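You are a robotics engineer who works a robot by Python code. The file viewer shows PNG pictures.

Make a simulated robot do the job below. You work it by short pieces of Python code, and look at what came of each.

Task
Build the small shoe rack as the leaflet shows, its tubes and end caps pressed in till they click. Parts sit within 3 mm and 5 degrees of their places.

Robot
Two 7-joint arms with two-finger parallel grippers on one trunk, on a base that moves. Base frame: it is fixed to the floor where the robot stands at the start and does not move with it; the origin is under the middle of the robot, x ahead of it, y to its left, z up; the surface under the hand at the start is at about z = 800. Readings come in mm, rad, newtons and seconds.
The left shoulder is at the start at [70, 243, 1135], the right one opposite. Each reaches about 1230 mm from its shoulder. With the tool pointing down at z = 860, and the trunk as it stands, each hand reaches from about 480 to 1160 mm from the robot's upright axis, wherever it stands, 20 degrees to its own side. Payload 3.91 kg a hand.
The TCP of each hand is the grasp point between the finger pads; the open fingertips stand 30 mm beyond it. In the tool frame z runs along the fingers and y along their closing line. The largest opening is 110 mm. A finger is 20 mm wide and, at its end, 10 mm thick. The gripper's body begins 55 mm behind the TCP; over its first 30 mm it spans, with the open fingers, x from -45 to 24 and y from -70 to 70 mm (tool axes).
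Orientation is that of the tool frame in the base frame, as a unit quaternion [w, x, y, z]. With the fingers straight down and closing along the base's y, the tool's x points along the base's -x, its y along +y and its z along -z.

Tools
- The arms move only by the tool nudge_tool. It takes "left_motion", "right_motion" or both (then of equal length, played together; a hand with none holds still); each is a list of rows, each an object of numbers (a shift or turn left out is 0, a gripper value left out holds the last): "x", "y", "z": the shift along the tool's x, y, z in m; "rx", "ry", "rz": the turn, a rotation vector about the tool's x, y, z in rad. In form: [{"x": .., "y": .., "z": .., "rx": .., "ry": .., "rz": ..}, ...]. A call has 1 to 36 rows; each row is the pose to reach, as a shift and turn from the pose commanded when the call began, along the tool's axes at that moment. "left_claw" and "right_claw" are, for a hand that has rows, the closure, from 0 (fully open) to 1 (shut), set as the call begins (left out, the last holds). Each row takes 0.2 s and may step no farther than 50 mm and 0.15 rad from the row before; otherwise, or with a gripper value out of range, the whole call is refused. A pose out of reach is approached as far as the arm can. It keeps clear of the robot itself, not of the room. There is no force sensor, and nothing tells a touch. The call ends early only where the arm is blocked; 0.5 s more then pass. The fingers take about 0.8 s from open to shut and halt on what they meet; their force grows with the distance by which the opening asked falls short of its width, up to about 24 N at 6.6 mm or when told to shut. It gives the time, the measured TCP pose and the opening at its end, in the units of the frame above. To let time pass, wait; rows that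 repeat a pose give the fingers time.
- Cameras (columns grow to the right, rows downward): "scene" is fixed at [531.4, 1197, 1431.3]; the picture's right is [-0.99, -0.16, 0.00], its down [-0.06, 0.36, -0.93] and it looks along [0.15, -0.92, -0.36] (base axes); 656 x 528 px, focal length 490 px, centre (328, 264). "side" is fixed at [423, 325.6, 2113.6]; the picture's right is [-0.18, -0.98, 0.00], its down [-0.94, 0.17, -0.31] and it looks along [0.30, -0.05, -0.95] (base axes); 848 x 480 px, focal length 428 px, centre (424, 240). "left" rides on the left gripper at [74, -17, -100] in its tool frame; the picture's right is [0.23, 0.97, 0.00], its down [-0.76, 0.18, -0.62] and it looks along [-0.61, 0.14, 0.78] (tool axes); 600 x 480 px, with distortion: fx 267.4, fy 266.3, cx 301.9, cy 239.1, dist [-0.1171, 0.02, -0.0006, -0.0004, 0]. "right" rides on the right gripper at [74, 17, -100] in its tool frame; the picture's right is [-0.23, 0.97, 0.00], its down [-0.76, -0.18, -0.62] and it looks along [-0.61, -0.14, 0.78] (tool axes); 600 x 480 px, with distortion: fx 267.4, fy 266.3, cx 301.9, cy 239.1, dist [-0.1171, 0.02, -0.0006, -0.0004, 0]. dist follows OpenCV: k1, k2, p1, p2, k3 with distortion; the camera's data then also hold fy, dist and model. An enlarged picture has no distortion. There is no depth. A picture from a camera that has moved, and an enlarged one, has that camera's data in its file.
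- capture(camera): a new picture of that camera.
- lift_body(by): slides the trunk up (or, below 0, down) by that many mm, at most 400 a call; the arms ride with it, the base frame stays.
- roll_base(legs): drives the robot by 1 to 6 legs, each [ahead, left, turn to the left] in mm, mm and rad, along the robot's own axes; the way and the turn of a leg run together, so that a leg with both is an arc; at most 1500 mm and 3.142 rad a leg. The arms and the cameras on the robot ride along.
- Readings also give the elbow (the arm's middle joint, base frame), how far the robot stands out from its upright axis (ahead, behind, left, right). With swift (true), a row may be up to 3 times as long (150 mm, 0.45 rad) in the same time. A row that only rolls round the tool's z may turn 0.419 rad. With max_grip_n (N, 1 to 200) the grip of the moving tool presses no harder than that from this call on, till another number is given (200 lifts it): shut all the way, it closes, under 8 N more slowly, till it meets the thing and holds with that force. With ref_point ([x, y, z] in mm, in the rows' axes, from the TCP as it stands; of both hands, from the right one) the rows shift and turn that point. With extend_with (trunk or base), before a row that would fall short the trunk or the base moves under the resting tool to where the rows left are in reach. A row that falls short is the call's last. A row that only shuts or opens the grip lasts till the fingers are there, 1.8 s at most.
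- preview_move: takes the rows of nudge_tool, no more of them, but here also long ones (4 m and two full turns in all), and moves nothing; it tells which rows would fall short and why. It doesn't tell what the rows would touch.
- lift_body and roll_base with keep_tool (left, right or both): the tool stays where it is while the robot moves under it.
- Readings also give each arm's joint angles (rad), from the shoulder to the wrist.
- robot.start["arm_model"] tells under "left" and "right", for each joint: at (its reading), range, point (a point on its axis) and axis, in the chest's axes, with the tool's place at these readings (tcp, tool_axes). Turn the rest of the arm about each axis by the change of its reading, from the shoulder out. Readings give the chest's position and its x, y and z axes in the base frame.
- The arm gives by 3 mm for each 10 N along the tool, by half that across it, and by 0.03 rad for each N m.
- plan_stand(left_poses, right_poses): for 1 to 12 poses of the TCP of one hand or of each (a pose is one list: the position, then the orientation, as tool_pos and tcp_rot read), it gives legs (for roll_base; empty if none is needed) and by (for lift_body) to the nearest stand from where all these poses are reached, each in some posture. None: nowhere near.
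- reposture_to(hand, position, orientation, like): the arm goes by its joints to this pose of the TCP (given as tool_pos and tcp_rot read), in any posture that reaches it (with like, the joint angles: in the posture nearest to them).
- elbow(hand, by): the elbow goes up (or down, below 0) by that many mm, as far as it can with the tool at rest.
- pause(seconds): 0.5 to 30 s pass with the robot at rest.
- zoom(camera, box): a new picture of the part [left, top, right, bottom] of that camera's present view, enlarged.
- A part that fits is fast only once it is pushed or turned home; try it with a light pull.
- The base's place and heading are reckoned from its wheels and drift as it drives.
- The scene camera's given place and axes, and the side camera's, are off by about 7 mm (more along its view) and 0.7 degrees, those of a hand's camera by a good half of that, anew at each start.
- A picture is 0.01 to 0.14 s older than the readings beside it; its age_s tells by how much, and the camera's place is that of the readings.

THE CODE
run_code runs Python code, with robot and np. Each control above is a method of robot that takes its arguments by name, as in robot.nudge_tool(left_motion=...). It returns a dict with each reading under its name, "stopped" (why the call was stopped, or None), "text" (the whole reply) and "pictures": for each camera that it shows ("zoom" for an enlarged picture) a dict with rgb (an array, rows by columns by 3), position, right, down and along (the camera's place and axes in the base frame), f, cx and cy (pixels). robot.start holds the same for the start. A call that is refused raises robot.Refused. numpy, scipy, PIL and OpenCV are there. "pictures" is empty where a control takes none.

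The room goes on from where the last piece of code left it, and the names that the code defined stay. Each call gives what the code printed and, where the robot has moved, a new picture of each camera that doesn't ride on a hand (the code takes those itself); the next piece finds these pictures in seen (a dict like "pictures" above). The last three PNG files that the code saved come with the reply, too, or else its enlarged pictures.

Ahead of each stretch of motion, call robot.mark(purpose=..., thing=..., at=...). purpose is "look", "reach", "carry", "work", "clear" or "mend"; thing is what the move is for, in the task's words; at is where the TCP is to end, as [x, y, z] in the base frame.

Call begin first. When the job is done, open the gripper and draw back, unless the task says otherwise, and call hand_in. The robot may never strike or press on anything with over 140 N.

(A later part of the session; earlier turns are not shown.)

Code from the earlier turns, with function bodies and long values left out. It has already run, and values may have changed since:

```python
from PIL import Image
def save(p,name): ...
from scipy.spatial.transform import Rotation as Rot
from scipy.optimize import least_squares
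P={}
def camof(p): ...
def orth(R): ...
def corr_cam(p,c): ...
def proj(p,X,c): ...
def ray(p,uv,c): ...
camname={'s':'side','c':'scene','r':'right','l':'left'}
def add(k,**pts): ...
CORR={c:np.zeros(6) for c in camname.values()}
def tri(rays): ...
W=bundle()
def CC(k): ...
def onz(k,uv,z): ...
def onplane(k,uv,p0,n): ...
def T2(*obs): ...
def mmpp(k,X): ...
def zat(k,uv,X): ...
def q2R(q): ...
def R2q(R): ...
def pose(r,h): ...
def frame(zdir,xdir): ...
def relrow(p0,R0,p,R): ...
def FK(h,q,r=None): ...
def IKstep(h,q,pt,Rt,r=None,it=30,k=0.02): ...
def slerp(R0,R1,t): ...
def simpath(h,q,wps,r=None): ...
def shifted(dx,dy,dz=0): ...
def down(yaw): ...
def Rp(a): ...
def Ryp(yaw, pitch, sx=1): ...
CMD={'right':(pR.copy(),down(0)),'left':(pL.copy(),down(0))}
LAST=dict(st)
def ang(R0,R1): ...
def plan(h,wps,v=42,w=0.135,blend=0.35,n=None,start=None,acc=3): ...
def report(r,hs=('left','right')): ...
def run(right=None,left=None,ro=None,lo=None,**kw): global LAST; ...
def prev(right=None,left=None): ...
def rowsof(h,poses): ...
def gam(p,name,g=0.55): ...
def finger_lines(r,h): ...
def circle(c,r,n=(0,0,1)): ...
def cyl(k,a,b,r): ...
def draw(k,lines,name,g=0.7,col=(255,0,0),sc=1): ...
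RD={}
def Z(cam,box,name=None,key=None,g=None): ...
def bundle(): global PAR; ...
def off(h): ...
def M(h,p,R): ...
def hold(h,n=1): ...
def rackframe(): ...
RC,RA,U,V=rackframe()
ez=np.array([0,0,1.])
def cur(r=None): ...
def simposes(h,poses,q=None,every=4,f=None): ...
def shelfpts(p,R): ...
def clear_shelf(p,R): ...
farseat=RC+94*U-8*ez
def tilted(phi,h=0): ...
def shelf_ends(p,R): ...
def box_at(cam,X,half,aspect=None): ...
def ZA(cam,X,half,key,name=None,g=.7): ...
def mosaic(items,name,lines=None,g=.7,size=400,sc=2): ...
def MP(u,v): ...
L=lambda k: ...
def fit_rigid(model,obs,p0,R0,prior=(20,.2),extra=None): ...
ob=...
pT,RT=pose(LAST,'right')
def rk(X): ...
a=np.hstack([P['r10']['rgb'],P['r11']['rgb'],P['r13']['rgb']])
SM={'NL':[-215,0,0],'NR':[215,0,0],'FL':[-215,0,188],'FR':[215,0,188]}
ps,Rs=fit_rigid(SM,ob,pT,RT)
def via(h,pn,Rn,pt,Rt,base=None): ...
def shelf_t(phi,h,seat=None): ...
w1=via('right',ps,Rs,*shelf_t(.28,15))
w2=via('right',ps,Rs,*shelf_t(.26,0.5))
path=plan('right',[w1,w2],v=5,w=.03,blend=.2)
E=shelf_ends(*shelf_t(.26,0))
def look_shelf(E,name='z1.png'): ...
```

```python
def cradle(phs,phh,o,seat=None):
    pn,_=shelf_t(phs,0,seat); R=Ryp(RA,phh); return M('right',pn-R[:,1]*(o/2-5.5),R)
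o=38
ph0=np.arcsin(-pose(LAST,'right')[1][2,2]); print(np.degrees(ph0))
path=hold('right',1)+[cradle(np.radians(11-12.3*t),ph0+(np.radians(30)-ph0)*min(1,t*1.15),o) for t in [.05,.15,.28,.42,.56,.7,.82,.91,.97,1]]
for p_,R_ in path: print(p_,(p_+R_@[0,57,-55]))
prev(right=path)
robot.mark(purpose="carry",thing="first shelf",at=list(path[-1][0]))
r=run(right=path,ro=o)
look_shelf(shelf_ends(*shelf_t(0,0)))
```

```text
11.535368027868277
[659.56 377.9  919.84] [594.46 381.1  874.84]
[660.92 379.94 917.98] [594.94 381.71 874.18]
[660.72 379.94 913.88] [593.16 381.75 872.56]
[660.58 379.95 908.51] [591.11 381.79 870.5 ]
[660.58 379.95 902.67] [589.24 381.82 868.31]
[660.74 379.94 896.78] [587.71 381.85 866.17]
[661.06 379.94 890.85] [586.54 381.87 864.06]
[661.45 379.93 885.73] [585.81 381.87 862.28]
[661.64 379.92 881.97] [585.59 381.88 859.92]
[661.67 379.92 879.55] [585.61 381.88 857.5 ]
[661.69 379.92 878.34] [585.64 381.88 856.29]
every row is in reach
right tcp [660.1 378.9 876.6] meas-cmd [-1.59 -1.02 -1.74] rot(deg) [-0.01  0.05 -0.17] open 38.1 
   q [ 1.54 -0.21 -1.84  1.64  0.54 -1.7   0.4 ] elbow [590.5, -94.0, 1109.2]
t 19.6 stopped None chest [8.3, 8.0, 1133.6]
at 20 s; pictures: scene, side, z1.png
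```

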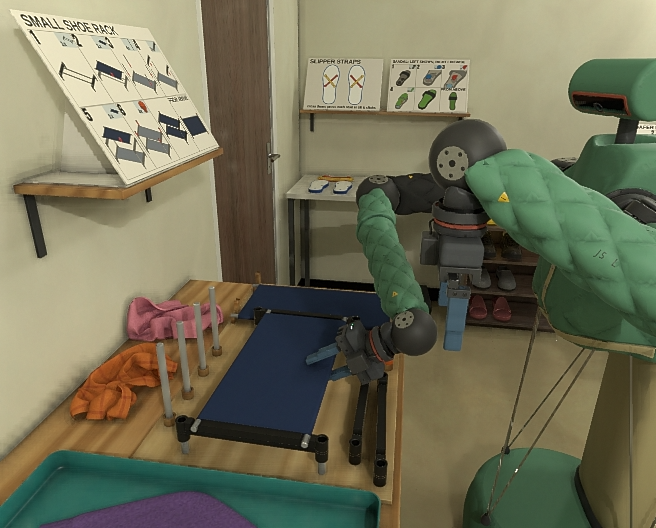

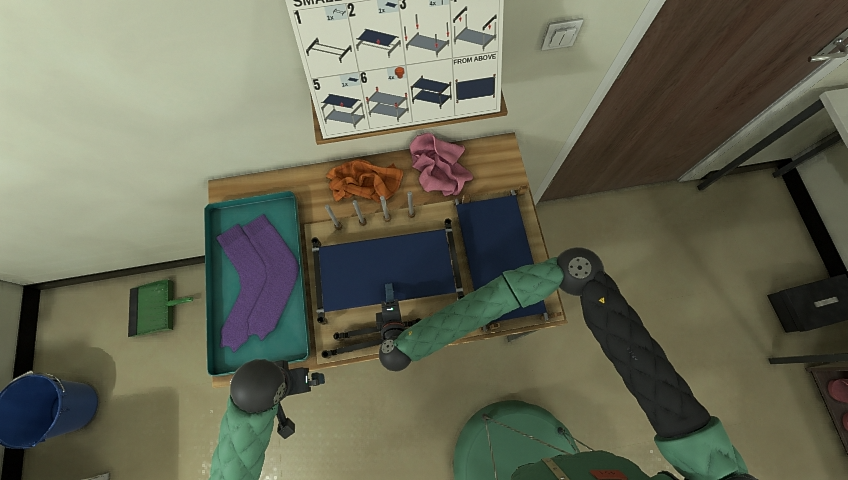

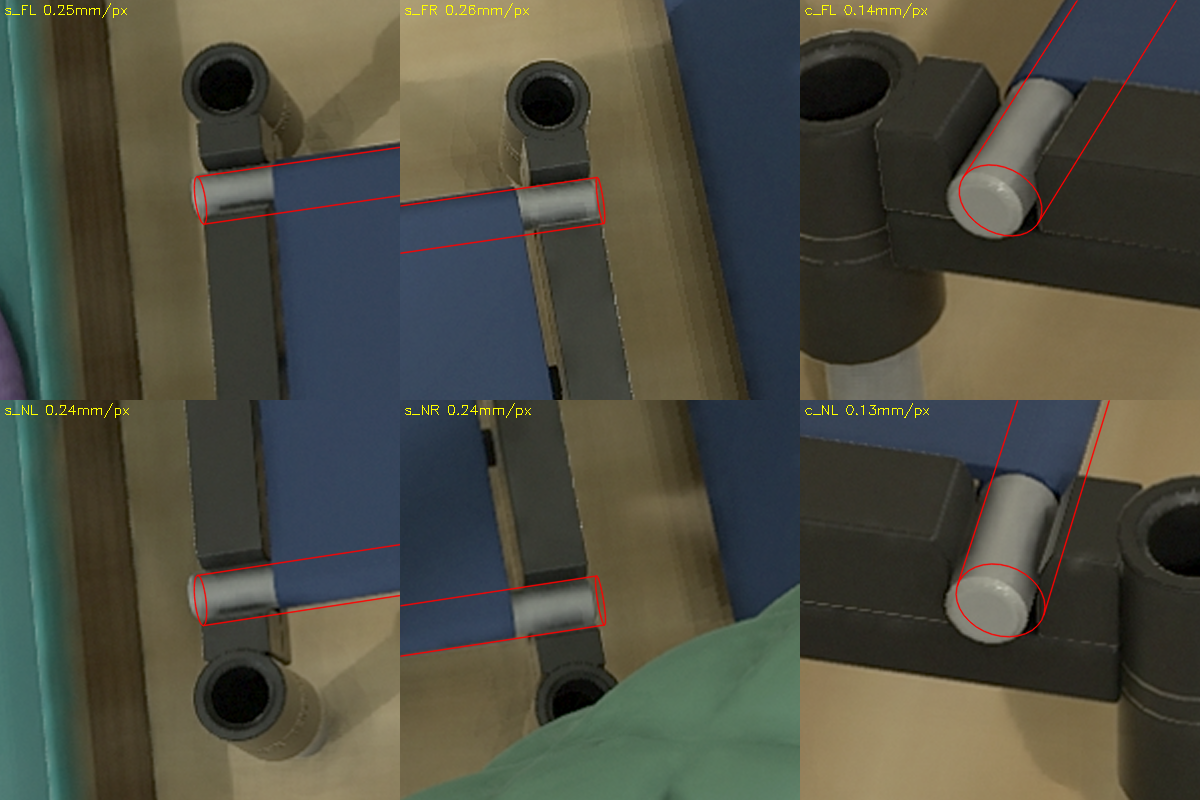

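```python
for nm,uv,z in [('FL sock',(226,85),878.8),('FR sock',(547,101),878.8),('NL sock',(240,694),878.8),
  ('FL cloth',(273,187),876),('FR cloth',(520,207),876),('NL cloth',(273,592),876),('NR cloth',(513,612),876),
  ('FL end',(191,196),875),('FR end',(600,202),875),('NL end',(189,597),875),('NR end',(598,603),875)]:
    print(nm,rk(onz(*MP(*uv),z)))
for nm,uv in [('FL',(987,206)),('NL',(988,609))]:
    print(nm,rk(onplane(*MP(*uv),RC+V*216.5,V)))
```

```text
FL sock [120.43 204.59   0.03]
FR sock [ 119.95 -205.19    0.03]
NL sock [-119.14  205.55    0.03]
FL cloth [ 92.86 195.57  -2.77]
FR cloth [  93.48 -193.78   -2.77]
NL cloth [-95.72 196.48  -2.77]
NR cloth [ -94.67 -192.97   -2.77]
FL end [ 93.96 216.21  -3.77]
FR end [  92.04 -214.38   -3.77]
NL end [-93.67 216.61  -3.77]
NR end [ -95.44 -213.86   -3.77]
FL [ 95.2  216.5   -7.96]
NL [-92.72 216.5   -8.38]
at 20 s; pictures: none, as the robot has not moved
```

```python
p,R=CMD['right']
gD=(W['DNR']+W['DFR'])/2; yawD=np.arctan2(*((W['DFR']+W['DFL']-W['DNR']-W['DNL'])[[1,0]])); print(gD,np.degrees(yawD))
RgD=Ryp(np.pi/2+yawD,np.radians(12))
for pm,zm in [(.35,1000),(.2,960)]:
    pathR=plan('right',[(p-R[:,2]*62,R),([620,130,zm],Ryp(.6,pm)),([715,-130,zm-50],Ryp(1.35,.25)),(gD+[0,-80,22],RgD)],blend=.25)
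    print(len(pathR)); simposes('right',pathR,every=3)
print('left')
for wps in [[([600,580,1000],down(0)),([850,514,941],down(0))],[([520,640,1000],down(0)),([700,560,980],down(0)),([850,514,941],down(0))]]:
    pathL=plan('left',wps); q=simposes('left',pathL,every=2)
    simposes('left',plan('left',[([933,514,941],down(0)),([933,273,941],down(0)),([863,169,1000],down(0)),([622,175,1000],down(0))],start=pathL[-1]),q)
```

```text
[737.56 -68.72 825.92] -0.20874465116675242
19
0 [650. 380. 885.] [ 1.55 -0.21 -1.83  1.66  0.55 -1.72  0.4 ] 0.0 [ 600.  -86. 1108.] 
3 [611. 318. 932.] [ 1.63 -0.08 -1.83  1.93  0.51 -1.7   0.4 ] 0.0 [ 615. -156. 1154.] 
6 [617. 202. 974.] [ 1.72  0.23 -1.88  2.22  0.33 -1.43  0.29] 0.0 [ 609. -322. 1201.] 
9 [638.  83. 990.] [ 1.74  0.61 -1.93  2.34  0.12 -0.93  0.12] 0.0 [ 538. -517. 1197.] 
12 [679. -32. 969.] [ 1.7   0.92 -1.96  2.23 -0.03 -0.23 -0.01] 0.0 [ 432. -645. 1162.] 
15 [ 720. -134.  927.] [ 1.53  1.05 -1.84  1.98 -0.13  0.43 -0.13] 0.0 [ 381. -685. 1111.] 
18 [ 738. -149.  848.] [ 1.36  0.98 -1.76  1.79 -0.14  0.7  -0.26] 0.0 [ 401. -665. 1056.] 
18
0 [650. 380. 885.] [ 1.54 -0.21 -1.83  1.66  0.55 -1.72  0.4 ] 0.0 [ 600.  -86. 1108.] 
3 [611. 316. 922.] [ 1.63 -0.08 -1.86  1.94  0.46 -1.7   0.42] 0.0 [ 615. -156. 1151.] 
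6 [617. 195. 947.] [ 1.71  0.22 -1.97  2.22  0.13 -1.45  0.38] 0.0 [ 611. -319. 1189.] 
9 [640.  75. 949.] [ 1.72  0.6  -2.07  2.32 -0.21 -0.94  0.32] 0.0 [ 542. -513. 1183.] 
12 [682. -39. 927.] [ 1.61  0.93 -1.96  2.19 -0.54 -0.21  0.39] 0.0 [ 431. -648. 1130.] 
15 [ 724. -138.  885.] [ 1.09  1.03 -1.36  1.92 -0.56  0.56  0.17] 0.0 [ 357. -680.  995.] 
17 [ 738. -149.  848.] [ 1.02  0.97 -1.31  1.79 -0.51  0.76  0.03] 0.0 [ 367. -663.  965.] 
left
0 [ 469.  604. 1134.] [-0.95  1.45  1.43  2.15  1.78 -2.01  0.51] 0.0 [  58.  791. 1107.] 
2 [ 513.  596. 1089.] [-0.9   1.5   1.25  2.12  1.71 -1.89  0.5 ] 0.0 [  82.  791. 1116.] 
4 [ 568.  586. 1035.] [-0.87  1.58  1.06  2.06  1.66 -1.74  0.5 ] 0.0 [ 119.  790. 1138.] 
6 [632. 571. 995.] [-0.85  1.72  0.89  1.96  1.67 -1.57  0.5 ] 0.0 [ 177.  780. 1184.] 
8 [704. 552. 975.] [-0.87  1.91  0.78  1.82  1.75 -1.41  0.49] 0.0 [ 251.  752. 1240.] 
10 [777. 533. 958.] [-0.93  2.09  0.73  1.67  1.85 -1.29  0.44] 0.0 [ 326.  708. 1278.] 
12 [838. 517. 944.] [-1.    2.22  0.71  1.52  1.94 -1.22  0.39] 0.0 [ 386.  665. 1292.] 
13 [850. 514. 941.] [-1.01  2.25  0.7   1.49  1.97 -1.21  0.38] 0.0 [ 398.  655. 1295.] 
0 [863. 514. 941.] [-1.02  2.28  0.69  1.45  1.99 -1.2   0.35] 0.0 [ 410.  645. 1296.] 
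4 [933. 426. 941.] [-1.11  2.47  0.73  1.3   2.09 -1.19  0.37] 0.0 [ 483.  568. 1299.] 
8 [924. 268. 948.] [-1.14  2.57  0.85  1.39  2.05 -1.2   0.61] 14.5 [ 515.  521. 1303.] 
12 [ 822.  170. 1000.] [-1.06  2.56  0.95  1.68  1.98 -1.24  0.9 ] 0.0 [ 498.  521. 1340.] 
16 [ 662.  174. 1000.] [-0.91  2.44  0.88  2.08  1.92 -1.16  1.13] 0.0 [ 432.  578. 1377.] 
18 [ 622.  175. 1000.] [-0.87  2.42  0.86  2.17  1.91 -1.14  1.19] 0.0 [ 417.  588. 1385.] 
0 [ 465.  608. 1132.] [-0.96  1.44  1.43  2.15  1.77 -2.01  0.5 ] 0.2 [  53.  790. 1104.] 
2 [ 489.  622. 1074.] [-0.91  1.42  1.26  2.13  1.68 -1.92  0.44] 0.0 [  50.  789. 1091.] 
4 [ 529.  631. 1010.] [-0.87  1.45  1.07  2.07  1.6  -1.78  0.41] 0.0 [  67.  790. 1095.] 
6 [599. 605. 991.] [-0.82  1.62  0.9   1.98  1.63 -1.63  0.45] 0.0 [ 134.  788. 1149.] 
8 [670. 574. 983.] [-0.82  1.81  0.78  1.88  1.71 -1.47  0.47] 0.0 [ 211.  768. 1216.] 
10 [742. 547. 969.] [-0.87  2.01  0.72  1.74  1.81 -1.33  0.46] 0.0 [ 288.  730. 1268.] 
12 [814. 525. 950.] [-0.96  2.17  0.7   1.58  1.91 -1.24  0.41] 0.0 [ 363.  682. 1292.] 
14 [850. 514. 941.] [-1.01  2.26  0.69  1.49  1.97 -1.2   0.37] 0.0 [ 399.  654. 1297.] 
0 [863. 514. 941.] [-1.02  2.28  0.68  1.45  2.   -1.2   0.35] 0.0 [ 410.  644. 1299.] 
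4 [933. 426. 941.] [-1.11  2.47  0.73  1.3   2.09 -1.19  0.37] 0.0 [ 484.  567. 1300.] 
8 [924. 268. 948.] [-1.14  2.57  0.85  1.39  2.05 -1.2   0.61] 14.6 [ 515.  521. 1303.] 
12 [ 822.  170. 1000.] [-1.06  2.56  0.95  1.68  1.98 -1.24  0.9 ] 0.0 [ 498.  521. 1340.] 
16 [ 662.  174. 1000.] [-0.91  2.44  0.88  2.08  1.92 -1.16  1.13] 0.0 [ 432.  578. 1377.] 
18 [ 622.  175. 1000.] [-0.87  2.42  0.86  2.17  1.91 -1.14  1.19] 0.0 [ 417.  588. 1385.]
at 20 s; pictures: none, as the robot has not moved
```

```python
rr=cur(); qL0=np.array(LAST['left_joint angles'])
for tgt in [[760,530,1030],[700,560,1060]]:
  for seed in [[1.5,.6,-1.5,1.7,1.4,-1.5,0.3],[1.2,.6,-1.2,1.7,1.4,-1.6,0.3],[1.8,.6,-1.7,1.7,1.4,-1.5,0.3]]:
    q,e,el=IKstep('left',seed,np.array(tgt,float),down(0),rr,it=60,k=0.0)
    print(tgt,q,e,el.round())
  for t in np.linspace(0,1,9):
    p_,R_,pts,_=FK('left',qL0+(q-qL0)*t,rr); print('   ',p_.round(),R_[:,2],pts[3].round(),pts[5].round())
simposes('left',plan('left',[([850,514,941],down(0)),([933,514,941],down(0)),([933,273,941],down(0)),([863,169,1000],down(0)),([622,175,1000],down(0)),([632,585,1000],down(0)),([580,430,860],down(np.pi/2)),([742,172,1050],down(0)),([540,210,860],down(0))],start=(np.array([760,530,1030.]),down(0))),q,every=6)
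```

```text
[760, 530, 1030] [ 1.55  1.19 -1.37  1.7   1.58 -1.75  0.51] 3.9382275817135387e-13 [ 314.  738. 1131.]
[760, 530, 1030] [ 1.23  1.14 -0.95  1.7   1.46 -1.89  0.5 ] 2.2737367544323206e-13 [ 327.  727. 1065.]
[760, 530, 1030] [ 1.8   1.19 -1.69  1.7   1.66 -1.65  0.51] 2.2737367544323206e-13 [ 307.  739. 1176.]
    [ 462.  605. 1146.] [ 0.01  0.   -1.  ] [  55.  791. 1110.] [ 461.  604. 1336.]
    [ 485.  619. 1110.] [ 0.01 -0.09 -1.  ] [  61.  789. 1078.] [ 484.  636. 1299.]
    [ 518.  619. 1071.] [ 0.01 -0.18 -0.98] [  83.  785. 1047.] [ 517.  653. 1258.]
    [ 560.  602. 1037.] [-0.   -0.25 -0.97] [ 119.  780. 1024.] [ 560.  649. 1221.]
    [ 608.  574. 1012.] [-0.01 -0.28 -0.96] [ 166.  772. 1016.] [ 611.  627. 1194.]
    [656. 541. 998.] [-0.03 -0.27 -0.96] [ 216.  764. 1028.] [ 661.  593. 1181.]
    [699. 515. 997.] [-0.03 -0.22 -0.98] [ 262.  755. 1061.] [ 706.  557. 1182.]
    [ 735.  508. 1007.] [-0.02 -0.12 -0.99] [ 295.  746. 1112.] [ 739.  532. 1196.]
    [ 760.  530. 1030.] [-0. -0. -1.] [ 307.  739. 1176.] [ 760.  530. 1220.]
[700, 560, 1060] [ 1.56  1.3  -1.33  1.8   1.62 -1.8   0.5 ] 0.0 [ 256.  762. 1135.]
[700, 560, 1060] [ 1.18  1.25 -0.85  1.8   1.52 -1.93  0.5 ] 1.6077746776921858e-13 [ 272.  753. 1075.]
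[700, 560, 1060] [ 1.85  1.31 -1.68  1.8   1.68 -1.72  0.5 ] 1.1368683772161603e-13 [ 249.  762. 1174.]
    [ 462.  605. 1146.] [ 0.01  0.   -1.  ] [  55.  791. 1110.] [ 461.  604. 1336.]
    [ 485.  611. 1117.] [ 0.01 -0.07 -1.  ] [  66.  789. 1084.] [ 484.  625. 1306.]
    [ 515.  607. 1088.] [ 0.01 -0.14 -0.99] [  88.  787. 1062.] [ 514.  633. 1276.]
    [ 550.  593. 1064.] [ 0.   -0.18 -0.98] [ 120.  784. 1048.] [ 550.  628. 1251.]
    [ 588.  573. 1048.] [-0.01 -0.2  -0.98] [ 157.  779. 1047.] [ 590.  612. 1234.]
    [ 625.  553. 1039.] [-0.02 -0.19 -0.98] [ 194.  775. 1060.] [ 628.  589. 1226.]
    [ 658.  539. 1039.] [-0.02 -0.15 -0.99] [ 225.  770. 1087.] [ 661.  568. 1227.]
    [ 683.  539. 1046.] [-0.01 -0.09 -1.  ] [ 245.  766. 1127.] [ 686.  555. 1235.]
    [ 700.  560. 1060.] [-0. -0. -1.] [ 249.  762. 1174.] [ 700.  560. 1250.]
0 [ 770.  528. 1020.] [ 1.79  1.18 -1.7   1.68  1.66 -1.63  0.5 ] 0.0 [ 315.  735. 1176.] 
6 [933. 461. 941.] [ 1.64  0.85 -1.69  1.28  1.63 -1.52  0.42] 0.0 [ 463.  631. 1152.] 
12 [900. 223. 969.] [ 1.66  0.67 -1.66  1.47  1.64 -1.55  0.8 ] 0.0 [ 525.  555. 1166.] 
18 [ 677.  177. 1000.] [ 1.73  0.84 -1.65  2.05  1.69 -1.56  1.2 ] 0.0 [ 462.  629. 1189.] 
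24 [ 628.  401. 1000.] [ 1.75  1.27 -1.65  2.12  1.66 -1.62  0.86] 0.0 [ 274.  754. 1162.] 
30 [616. 538. 958.] [ 1.68  1.45 -1.65  2.04  1.59 -1.59  1.06] 0.0 [ 179.  782. 1136.] 
36 [595. 441. 889.] [ 1.55  1.37 -1.66  2.17  1.51 -1.49  2.07] 0.0 [ 222.  772. 1122.] 
42 [677. 275. 974.] [ 1.64  1.01 -1.58  2.06  1.62 -1.6   1.68] 0.0 [ 396.  689. 1150.] 
48 [660. 187. 973.] [ 1.66  0.88 -1.61  2.09  1.63 -1.57  1.21] 0.0 [ 451.  642. 1161.] 
53 [540. 210. 860.] [ 1.52  1.01 -1.71  2.35  1.43 -1.46  1.36] 0.0 [ 399.  687. 1109.]
at 20 s; pictures: none, as the robot has not moved
```

```python
p,R=CMD['right']
pathR=plan('right',[(p-R[:,2]*66,R),([620,130,1000],Ryp(.6,.33)),([715,-130,950],Ryp(1.35,.24)),(gD+[2,-82,22],RgD)],blend=.2,v=38)
prev(right=pathR)
robot.mark(purpose="clear",thing="first shelf",at=list(pathR[-1][0]))
r=run(right=pathR)
look_shelf(shelf_ends(*shelf_t(0,0)))
```

```text
every row is in reach
right tcp [ 737.8 -153.1  848.3] meas-cmd [-1.76 -2.38  0.38] rot(deg) [ 0.07 -0.2  -0.1 ] open 38.1 
   q [ 1.29  0.98 -1.67  1.79 -0.22  0.7  -0.2 ] elbow [384.3, -672.7, 1039.9]
t 24.2 stopped None chest [7.7, 1.6, 1135.1]
at 24 s; pictures: scene, side, z1.png
```

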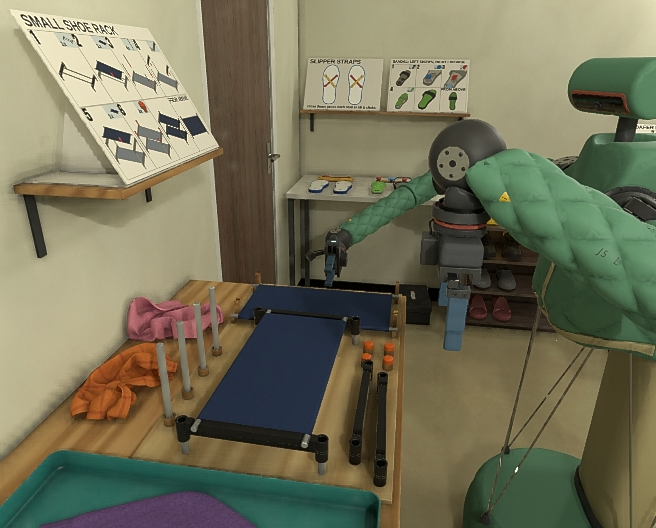

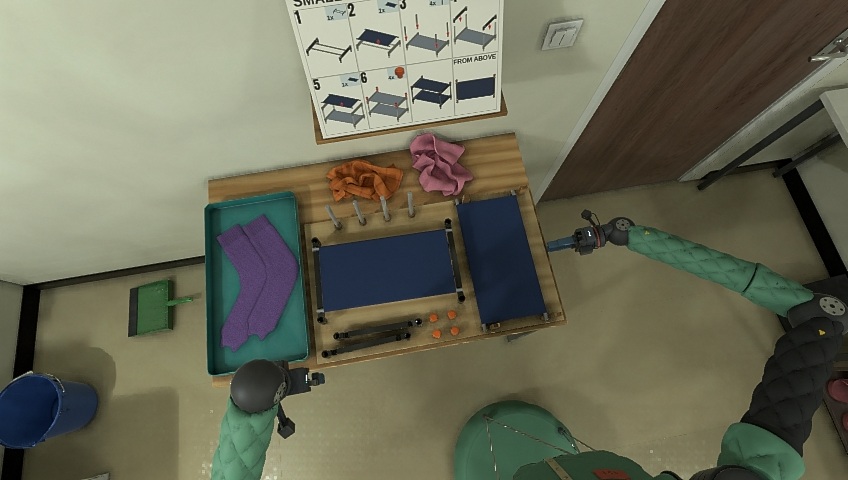

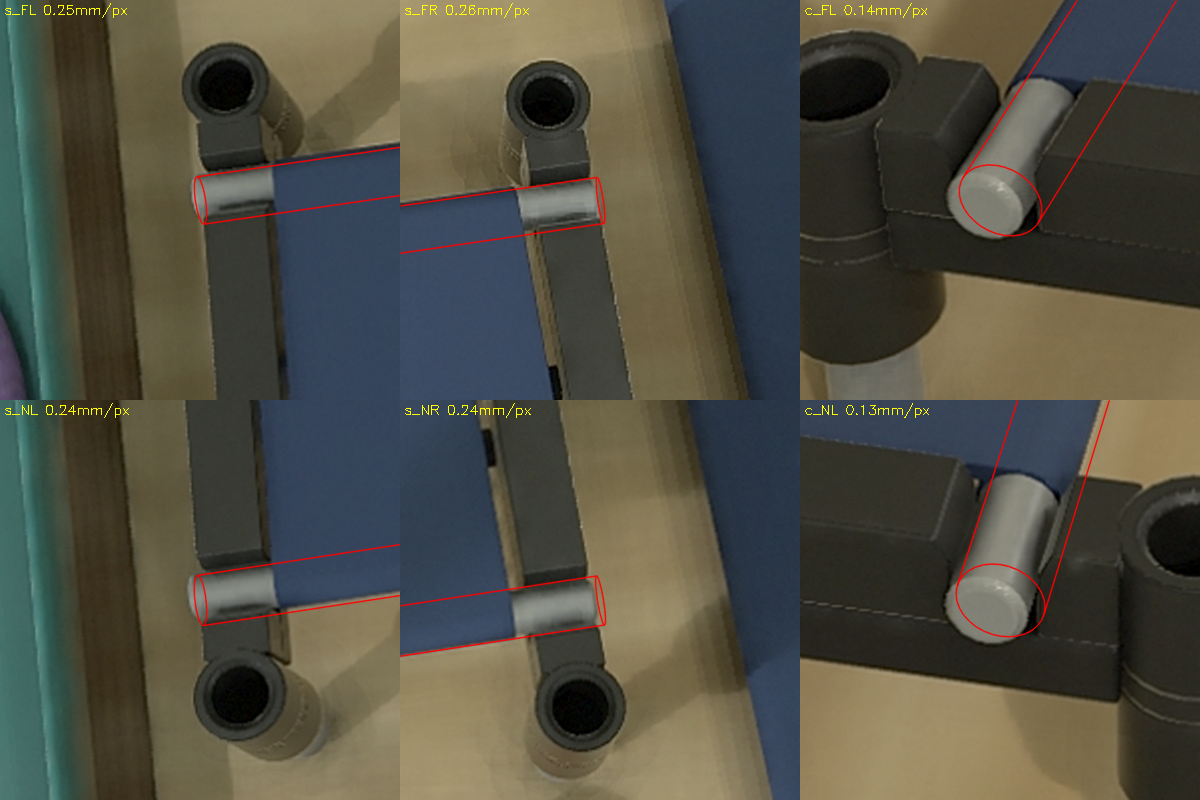

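```python
tgt=np.array([730,535,1040.])
q,e,el=IKstep('left',[1.65,1.25,-1.47,1.77,1.63,-1.73,.5],tgt,down(0),cur(),it=40,k=0); print(q,el)
robot.mark(purpose="reach",thing="tube 1",at=list(tgt))
r=robot.reposture_to(hand='left',position=[float(x) for x in tgt],orientation=[0,0,1,0],like=[float(x) for x in q]); LAST=r
CMD['left']=(tgt,down(0)); report(r)
P['l5']=robot.capture(camera='left')['pictures']['left']; RD['l5']=LAST; save(P['l5'],'z1.png')
```

```text
[ 1.64  1.25 -1.48  1.76  1.63 -1.72  0.51] [ 282.34  744.92 1151.94]
left tcp [ 729.6  534.8 1039.8] meas-cmd [-0.4 -0.2 -0.2] rot(deg) [-0.23  0.23  0.  ] open 109.9 
   q [ 1.59  1.25 -1.4   1.76  1.61 -1.74  0.52] elbow [273.3, 744.7, 1146.0]
right tcp [ 738.  -152.9  848.8] meas-cmd [-1.56 -2.18  0.88] rot(deg) [-0.02 -0.11 -0.02] open 38.1 
   q [ 1.29  0.99 -1.67  1.79 -0.22  0.7  -0.2 ] elbow [385.9, -672.9, 1044.4]
t 35.3 stopped None chest [9.7, 1.0, 1137.4]
at 35 s; pictures: scene, side, z1.png
```

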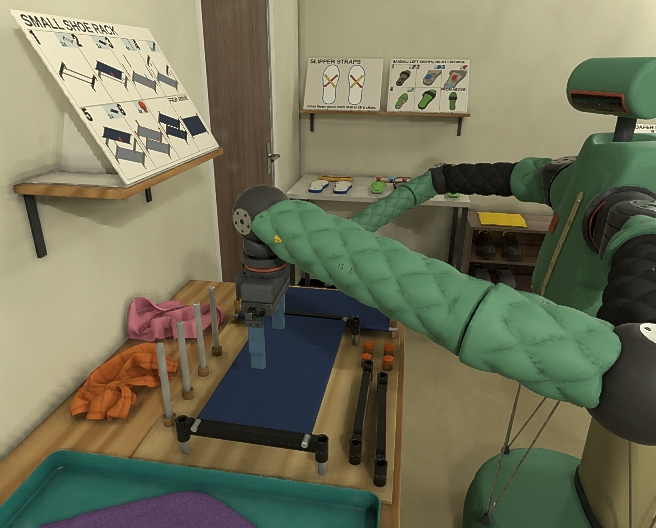

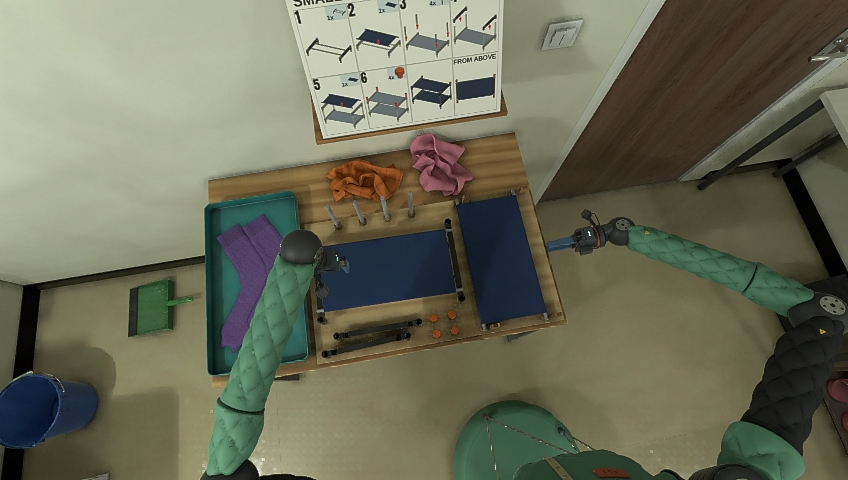

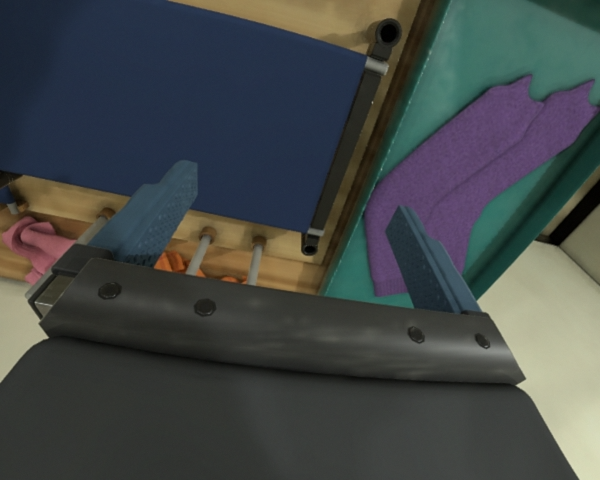

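```python
def mount(h):
    s=1 if h=='left' else -1
    r_=np.array([s*0.2276,0.97375,0]); a=np.array([-0.6068,s*0.1418,0.7821]); a/=np.linalg.norm(a); r_-=a*(r_@a); r_/=np.linalg.norm(r_)
    return np.array([74,-s*17.2,-100.]),np.array([r_,np.cross(a,r_),a])
TP={}   # (time,hand)-> tool pose estimate
def toolpose(k,h):
    r=RD[k]; key=(r['time'],h)
    return TP.get(key) or pose(r,h)
def fixcam(k):
    p=P[k]
    if k[0] not in 'lr' or p.get('fixed'): return
    h=camname[k[0]]; m,Rm_=mount(h); key=(RD[k]['time'],h)
    if key not in TP:
        Rc=orth(np.array([p['right'],p['down'],p['along']],float)); Rt=Rc.T@Rm_; pt=np.array(p['position'])-Rt@m
        p1,R1_=pose(RD[k],h); print(k,'cam vs tcp reading',pt-p1,np.degrees(Rot.from_matrix(Rt@R1_.T).as_rotvec()))
        TP[key]=((pt+p1)/2,slerp(Rt,R1_,.5))
    pt,Rt=TP[key]; setcam(p,h,pt,Rt); p['fixed']=True
def setcam(p,h,pt,Rt):
    m,Rm_=mount(h); p['position']=pt+Rt@m; p['right'],p['down'],p['along']=Rm_@Rt.T
for k in ['l2','l3','c12']: RD[k]=RD['r8']
for k in list(P): 
    if k in RD: fixcam(k)
_Z=Z
def Z(cam,box,name=None,key=None,g=None):
    p=_Z(cam,box,name,key,g)
    if key: fixcam(key)
    return p
def box_at(cam,X,half):
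    if cam in('side','scene'): p=P[{'side':'s0','scene':'c0'}[cam]]
    else:
        p=dict(P['l5']); setcam(p,cam,*pose(LAST,cam))
    uv=proj(p,np.array(X,float),CORR[cam]); H,Wd=p['rgb'].shape[:2]; a=H/Wd
    x0=np.clip(uv[0]-half,0,Wd-2*half); y0=np.clip(uv[1]-half*a,0,H-2*half*a)
    return [x0,y0,x0+2*half,y0+2*half*a]
ZA('left',W['BNL'],50,'l6'); ZA('left',W['BFL'],50,'l7')
cups={t:np.r_[W[t][:2],824.5] for t in ['T1','T2','T3','T4']}
ZA('left',(cups['T1']+cups['T2'])/2,60,'l8')
L=[circle(W[n],r_) for n in ['BNL','BFL'] for r_ in (11,)]+[circle(c,11.5) for c in cups.values()]
mosaic([('l6',W['BNL']),('l7',W['BFL']),('l8',cups['T1'])],'z1.png',L)
```

```text
r1 cam vs tcp reading [ 0.54 -0.06 -1.15] [ 0.03 -0.14  0.11]
l1 cam vs tcp reading [1.46 1.04 2.34] [-0.09 -0.09 -0.01]
r6 cam vs tcp reading [ 0.81 -0.57 -1.83] [-0.08  0.06 -0.  ]
l2 cam vs tcp reading [1.45 1.05 2.35] [-0.03 -0.03 -0.  ]
r9 cam vs tcp reading [-0.09 -0.38 -1.22] [-0.17 -0.1  -0.  ]
r10 cam vs tcp reading [-0.86  0.13 -3.36] [ 0.04 -0.01  0.02]
r11 cam vs tcp reading [ 1.   -0.76 -2.08] [ 0.07 -0.09  0.  ]
r12 cam vs tcp reading [-1.33  1.03 -1.4 ] [-0.13 -0.03 -0.11]
l4 cam vs tcp reading [2.15 0.09 1.72] [ 0.08 -0.06 -0.12]
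l5 cam vs tcp reading [-0.32  0.25  0.55] [-0.08 -0.1  -0.01]
at 35 s; pictures: z1.png
```

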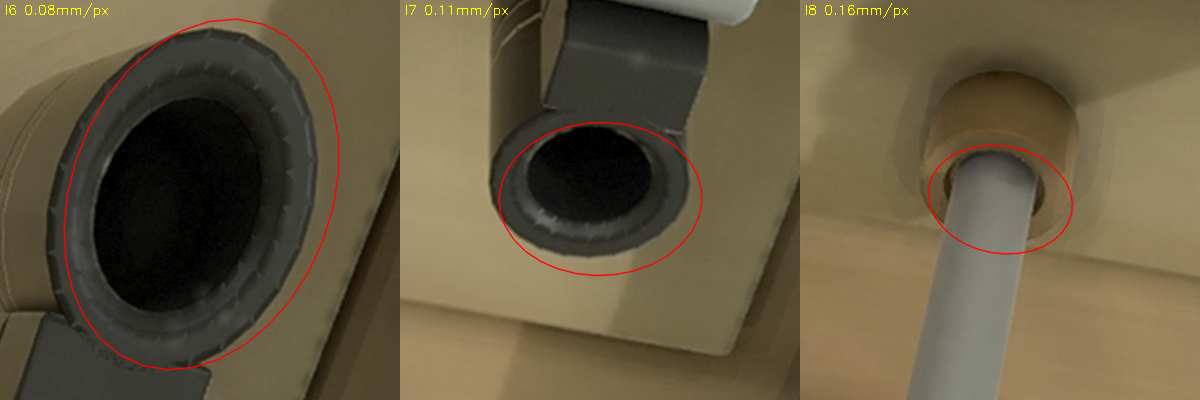

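```python
D0=down(0)
gz=940.5
g=np.r_[W['T1'][:2],gz]
path=plan('left',[(g+[-60,0,2],D0),(g,D0)],v=30)
prev(left=path)
robot.mark(purpose="reach",thing="tube 1",at=list(g))
r=run(left=path,lo=36)
def tubeL(k,top,L=170): return cyl(k,top,np.array(top)-L*ez,6)
Z('left',[190,70,410,300],None,'l9')
draw('l9',tubeL('l9',W['T1'])+finger_lines(LAST,'left'),'z1.png')
ZA('scene',g+[0,0,-20],70,'c15'); draw('c15',tubeL('c15',W['T1'])+finger_lines(LAST,'left'),'z2.png')
```

```text
every row is in reach
left tcp [933.  512.9 941.7] meas-cmd [ 0.05 -0.68  1.2 ] rot(deg) [-0.23  0.    0.  ] open 36.0 
   q [ 1.5   0.89 -1.44  1.23  1.5  -1.61  0.33] elbow [437.5, 639.1, 1116.2]
t 37.8 stopped None chest [12.0, 0.2, 1140.1]
l9 cam vs tcp reading [ 0.08  1.69 -0.29] [ 0.12 -0.11  0.06]
at 38 s; pictures: scene, side, z1.png, z2.png
```

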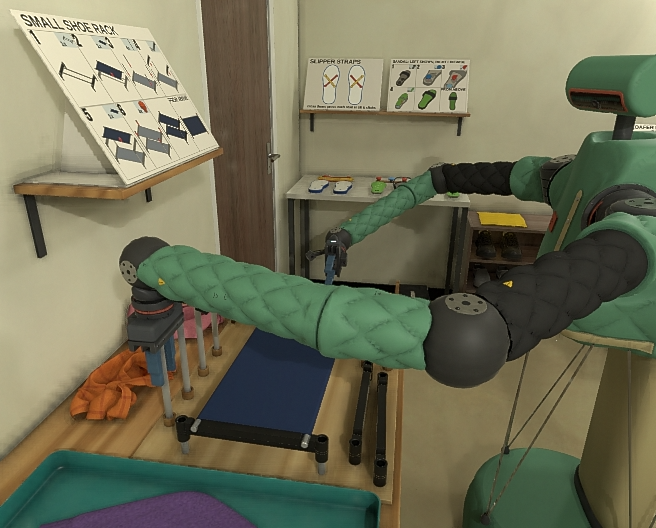

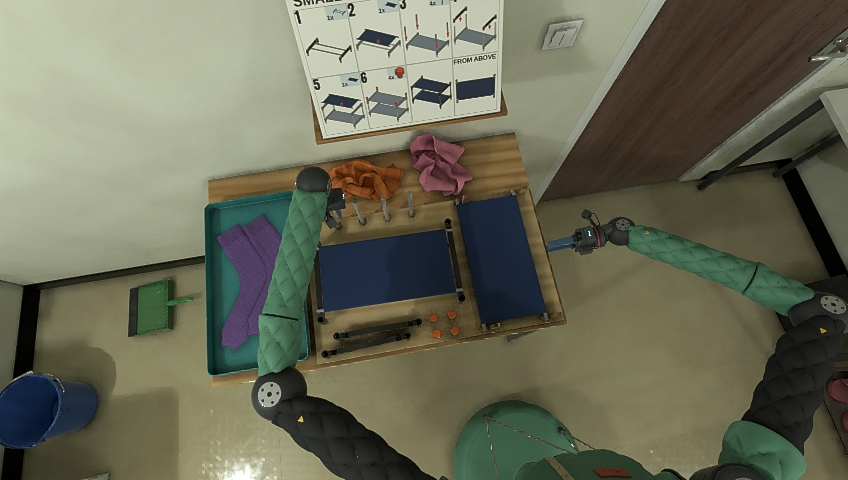

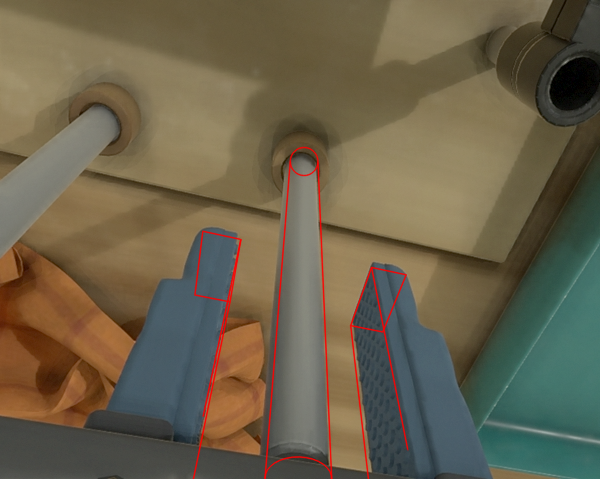

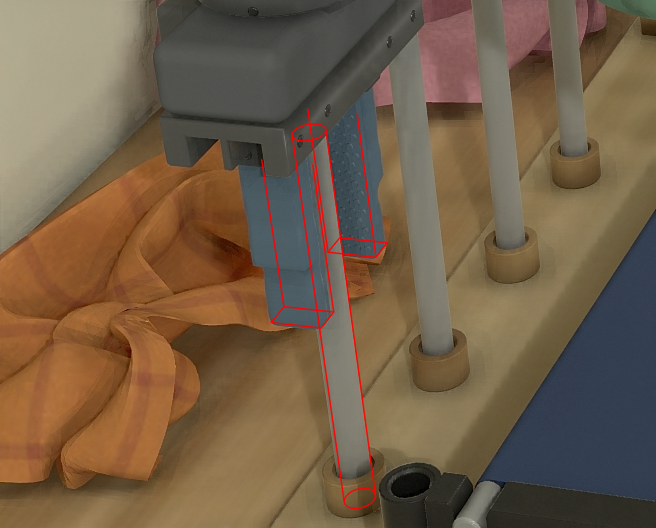

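```python
robot.mark(purpose="reach",thing="tube 1",at=list(g))
r=run(left=hold('left',2),lo=0)
TL=132.0  # tube bottom beyond the TCP
def above(n,h): return W[n]+(TL+h)*ez
a=above('BFL',7)
path=plan('left',[(g+[0,0,34],D0),([905,546,a[2]+10],D0),(a,D0)],v=24,blend=.3)
robot.mark(purpose="carry",thing="tube 1",at=list(a))
r=run(left=path)
def look_tube(n,key,name='z1.png',h=7):
    pT,RT=pose(LAST,'left'); b=pT+RT@[0,0,TL]
    ZA('left',(b+W[n])/2,50,'l'+key); ZA('scene',(b+W[n])/2,54,'c'+key)
    pT,RT=toolpose('l'+key,'left'); b=pT+RT@[0,0,TL]
    L=lambda k: cyl(k,b,b-RT[:,2]*60,6)+[circle(W[n],10.7)]
    mosaic([('l'+key,(b+W[n])/2),('c'+key,(b+W[n])/2)],name,L,size=600,sc=2)
look_tube('BFL','t1')
```

```text
left tcp [934.2 512.5 940.9] meas-cmd [ 1.25 -1.08  0.4 ] rot(deg) [-0.23  0.    0.  ] open 12.3 
   q [ 1.5   0.89 -1.44  1.23  1.5  -1.61  0.33] elbow [439.6, 640.7, 1115.5]
t 38.7 stopped None chest [12.0, 0.3, 1140.1]
left tcp [ 870.7  577.9 1018.8] meas-cmd [-1.9  -1.31  1.03] rot(deg) [-0.23  0.    0.  ] open 12.3 
   q [ 1.56  1.03 -1.41  1.34  1.53 -1.71  0.3 ] elbow [376.4, 690.6, 1145.3]
t 40.9 stopped None chest [10.0, 1.3, 1139.1]
lt1 cam vs tcp reading [0.4  0.58 1.01] [-0.01 -0.06  0.  ]
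at 41 s; pictures: scene, side, z1.png
```

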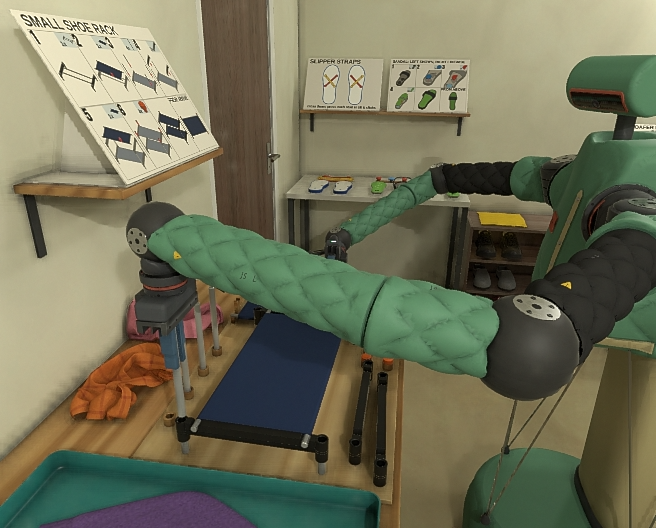

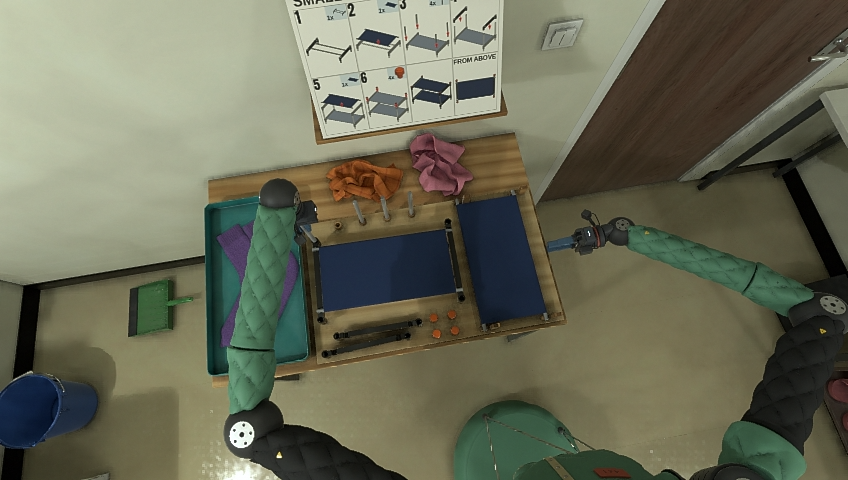

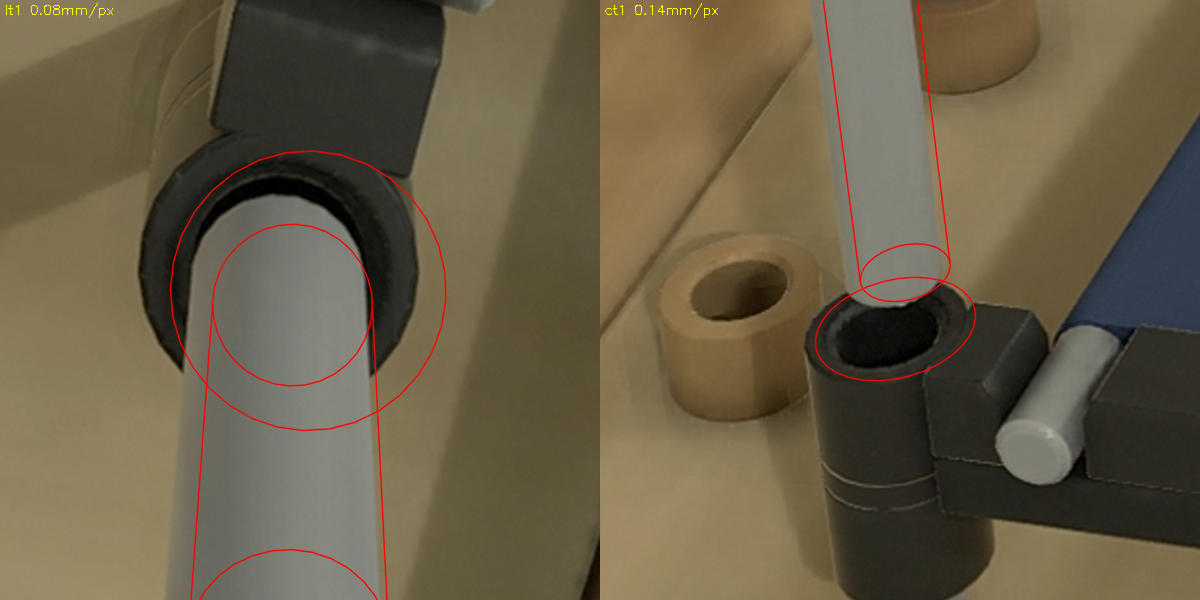

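```python
def axis_offset(views,X):
    "views: (axis pt1, axis pt2, socket centre) in mosaic px. returns xy shift that puts the axis on the socket, and the axis direction"
    A=[];b=[];ns=[]
    for a1,a2,c in views:
        k,u1=MP(*a1);_,u2=MP(*a2);_,uc=MP(*c)
        o,v1=ray(P[k],u1,CC(k));_,v2=ray(P[k],u2,CC(k));_,vc=ray(P[k],uc,CC(k))
        n=np.cross(v1,v2);n/=np.linalg.norm(n); Xc=o+vc*np.linalg.norm(X-o)
        A.append(n[:2]);b.append((Xc-o)@n);ns.append(n)
    d=np.cross(ns[0],ns[1]); d/=d[2]
    return np.linalg.lstsq(np.array(A),np.array(b),rcond=None)[0],np.degrees(d[:2])
print(axis_offset([((276.5,400),(273,590),(279,270)),((865.5,10),(892.5,250),(887,333))],W['BFL']))
print(T2(MP(279,281),MP(895,275)),T2(MP(279,270),MP(887,333)),W['BFL'])
```

```text
(array([1.97, 0.43]), array([-0.79,  0.15]))
(array([871.43, 576.76, 885.65]), array([1.47, 1.47])) (array([873.64, 577.15, 875.74]), array([1.34, 1.34])) [872.6  579.21 878.77]
at 41 s; pictures: none, as the robot has not moved
```

```python
p,R=CMD['left']; p1=p+[2.0,.4,0]
robot.mark(purpose="work",thing="tube 1",at=list(p1-19*ez))
r=run(left=[(p1-1*ez,R),(p1-4*ez,R),(p1-8*ez,R),(p1-12*ez,R),(p1-16*ez,R),(p1-19*ez,R)])
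look_tube('BFL','t1b')
```

```text
left tcp [873.6 579.  998.9] meas-cmd [-1.   -0.61  0.13] rot(deg) [-0.11  0.11  0.  ] open 12.3 
   q [ 1.54  1.03 -1.41  1.33  1.52 -1.69  0.3 ] elbow [378.0, 687.4, 1138.1]
t 42.5 stopped None chest [10.0, 1.2, 1139.1]
lt1b cam vs tcp reading [1.34 0.49 2.09] [ 0.05 -0.12 -0.08]
at 43 s; pictures: scene, side, z1.png
```

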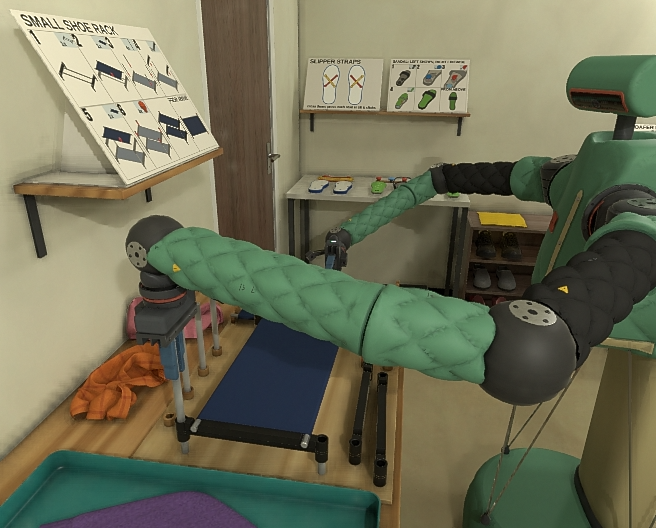

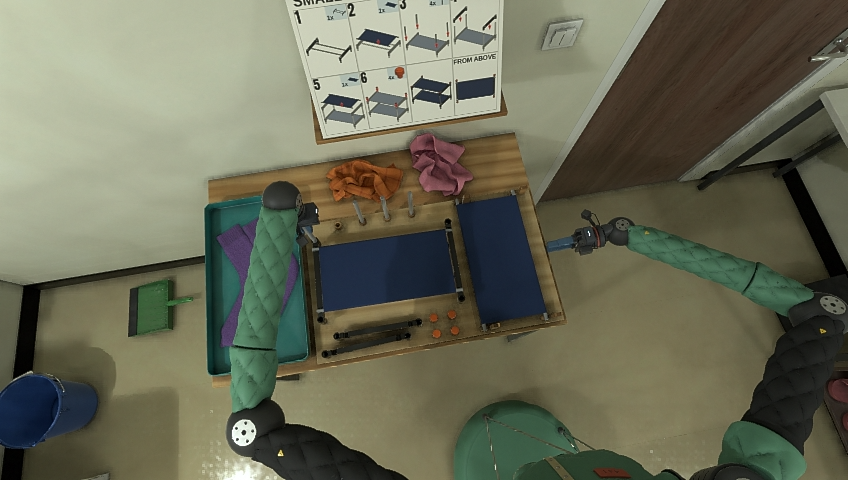

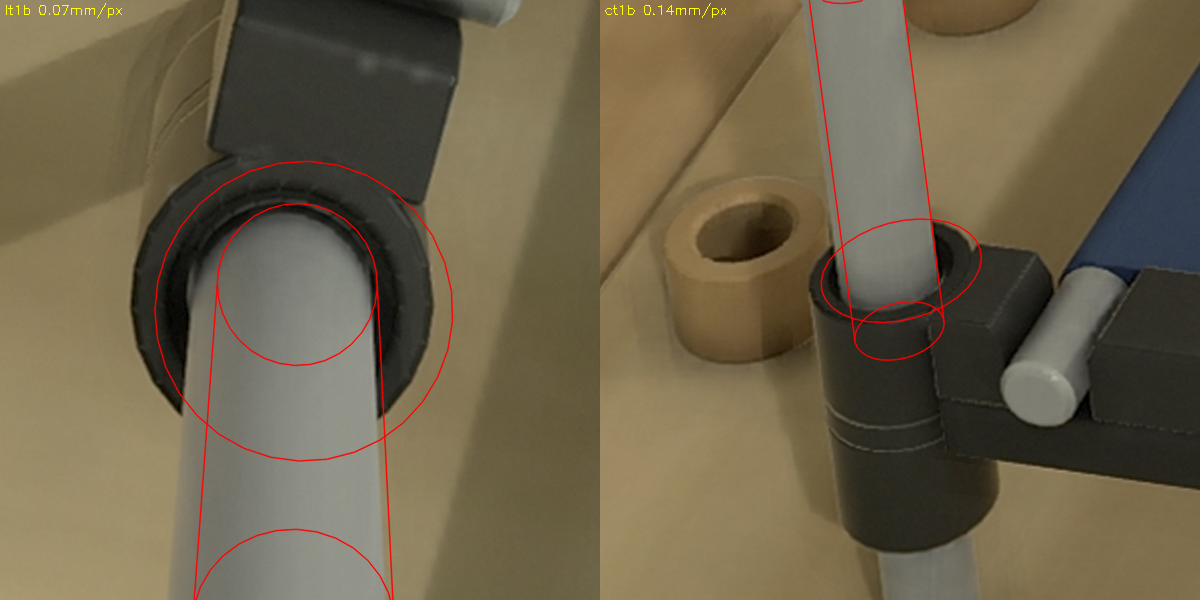

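```python
def tubetop(key):
    return Z('left',[255,235,345,307],None,key)
tubetop('lq0')
p,R=CMD['left']; zc0=p[2]
robot.mark(purpose="work",thing="tube 1",at=list(p-8*ez))
r=run(left=[(p-d*ez,R) for d in (3,6,9,12,14.5,16)])
tubetop('lq1')
def side_by_side(keys,name,g=.7):
    a=np.hstack([P[k]['rgb'] for k in keys]); Image.fromarray((255*(a/255.)**g).astype(np.uint8)).save(name)
side_by_side(['lq0','lq1'],'z2.png')
print(toolpose('lq0','left')[0],toolpose('lq1','left')[0])
look_tube('BFL','t1c')
```

```text
left tcp [872.8 579.4 991.8] meas-cmd [-1.8  -0.21  9.03] rot(deg) [ 0.   -0.23  0.11] open 12.5 
   q [ 1.52  1.03 -1.4   1.33  1.51 -1.68  0.29] elbow [379.4, 687.1, 1132.9]
t 44.1 stopped None chest [9.1, 0.8, 1139.5]
lq1 cam vs tcp reading [ 1.42 -0.05  1.68] [-0.03 -0.07 -0.11]
[874.27 579.24 999.95] [873.51 579.37 992.64]
at 44 s; pictures: scene, side, z2.png, z1.png
```

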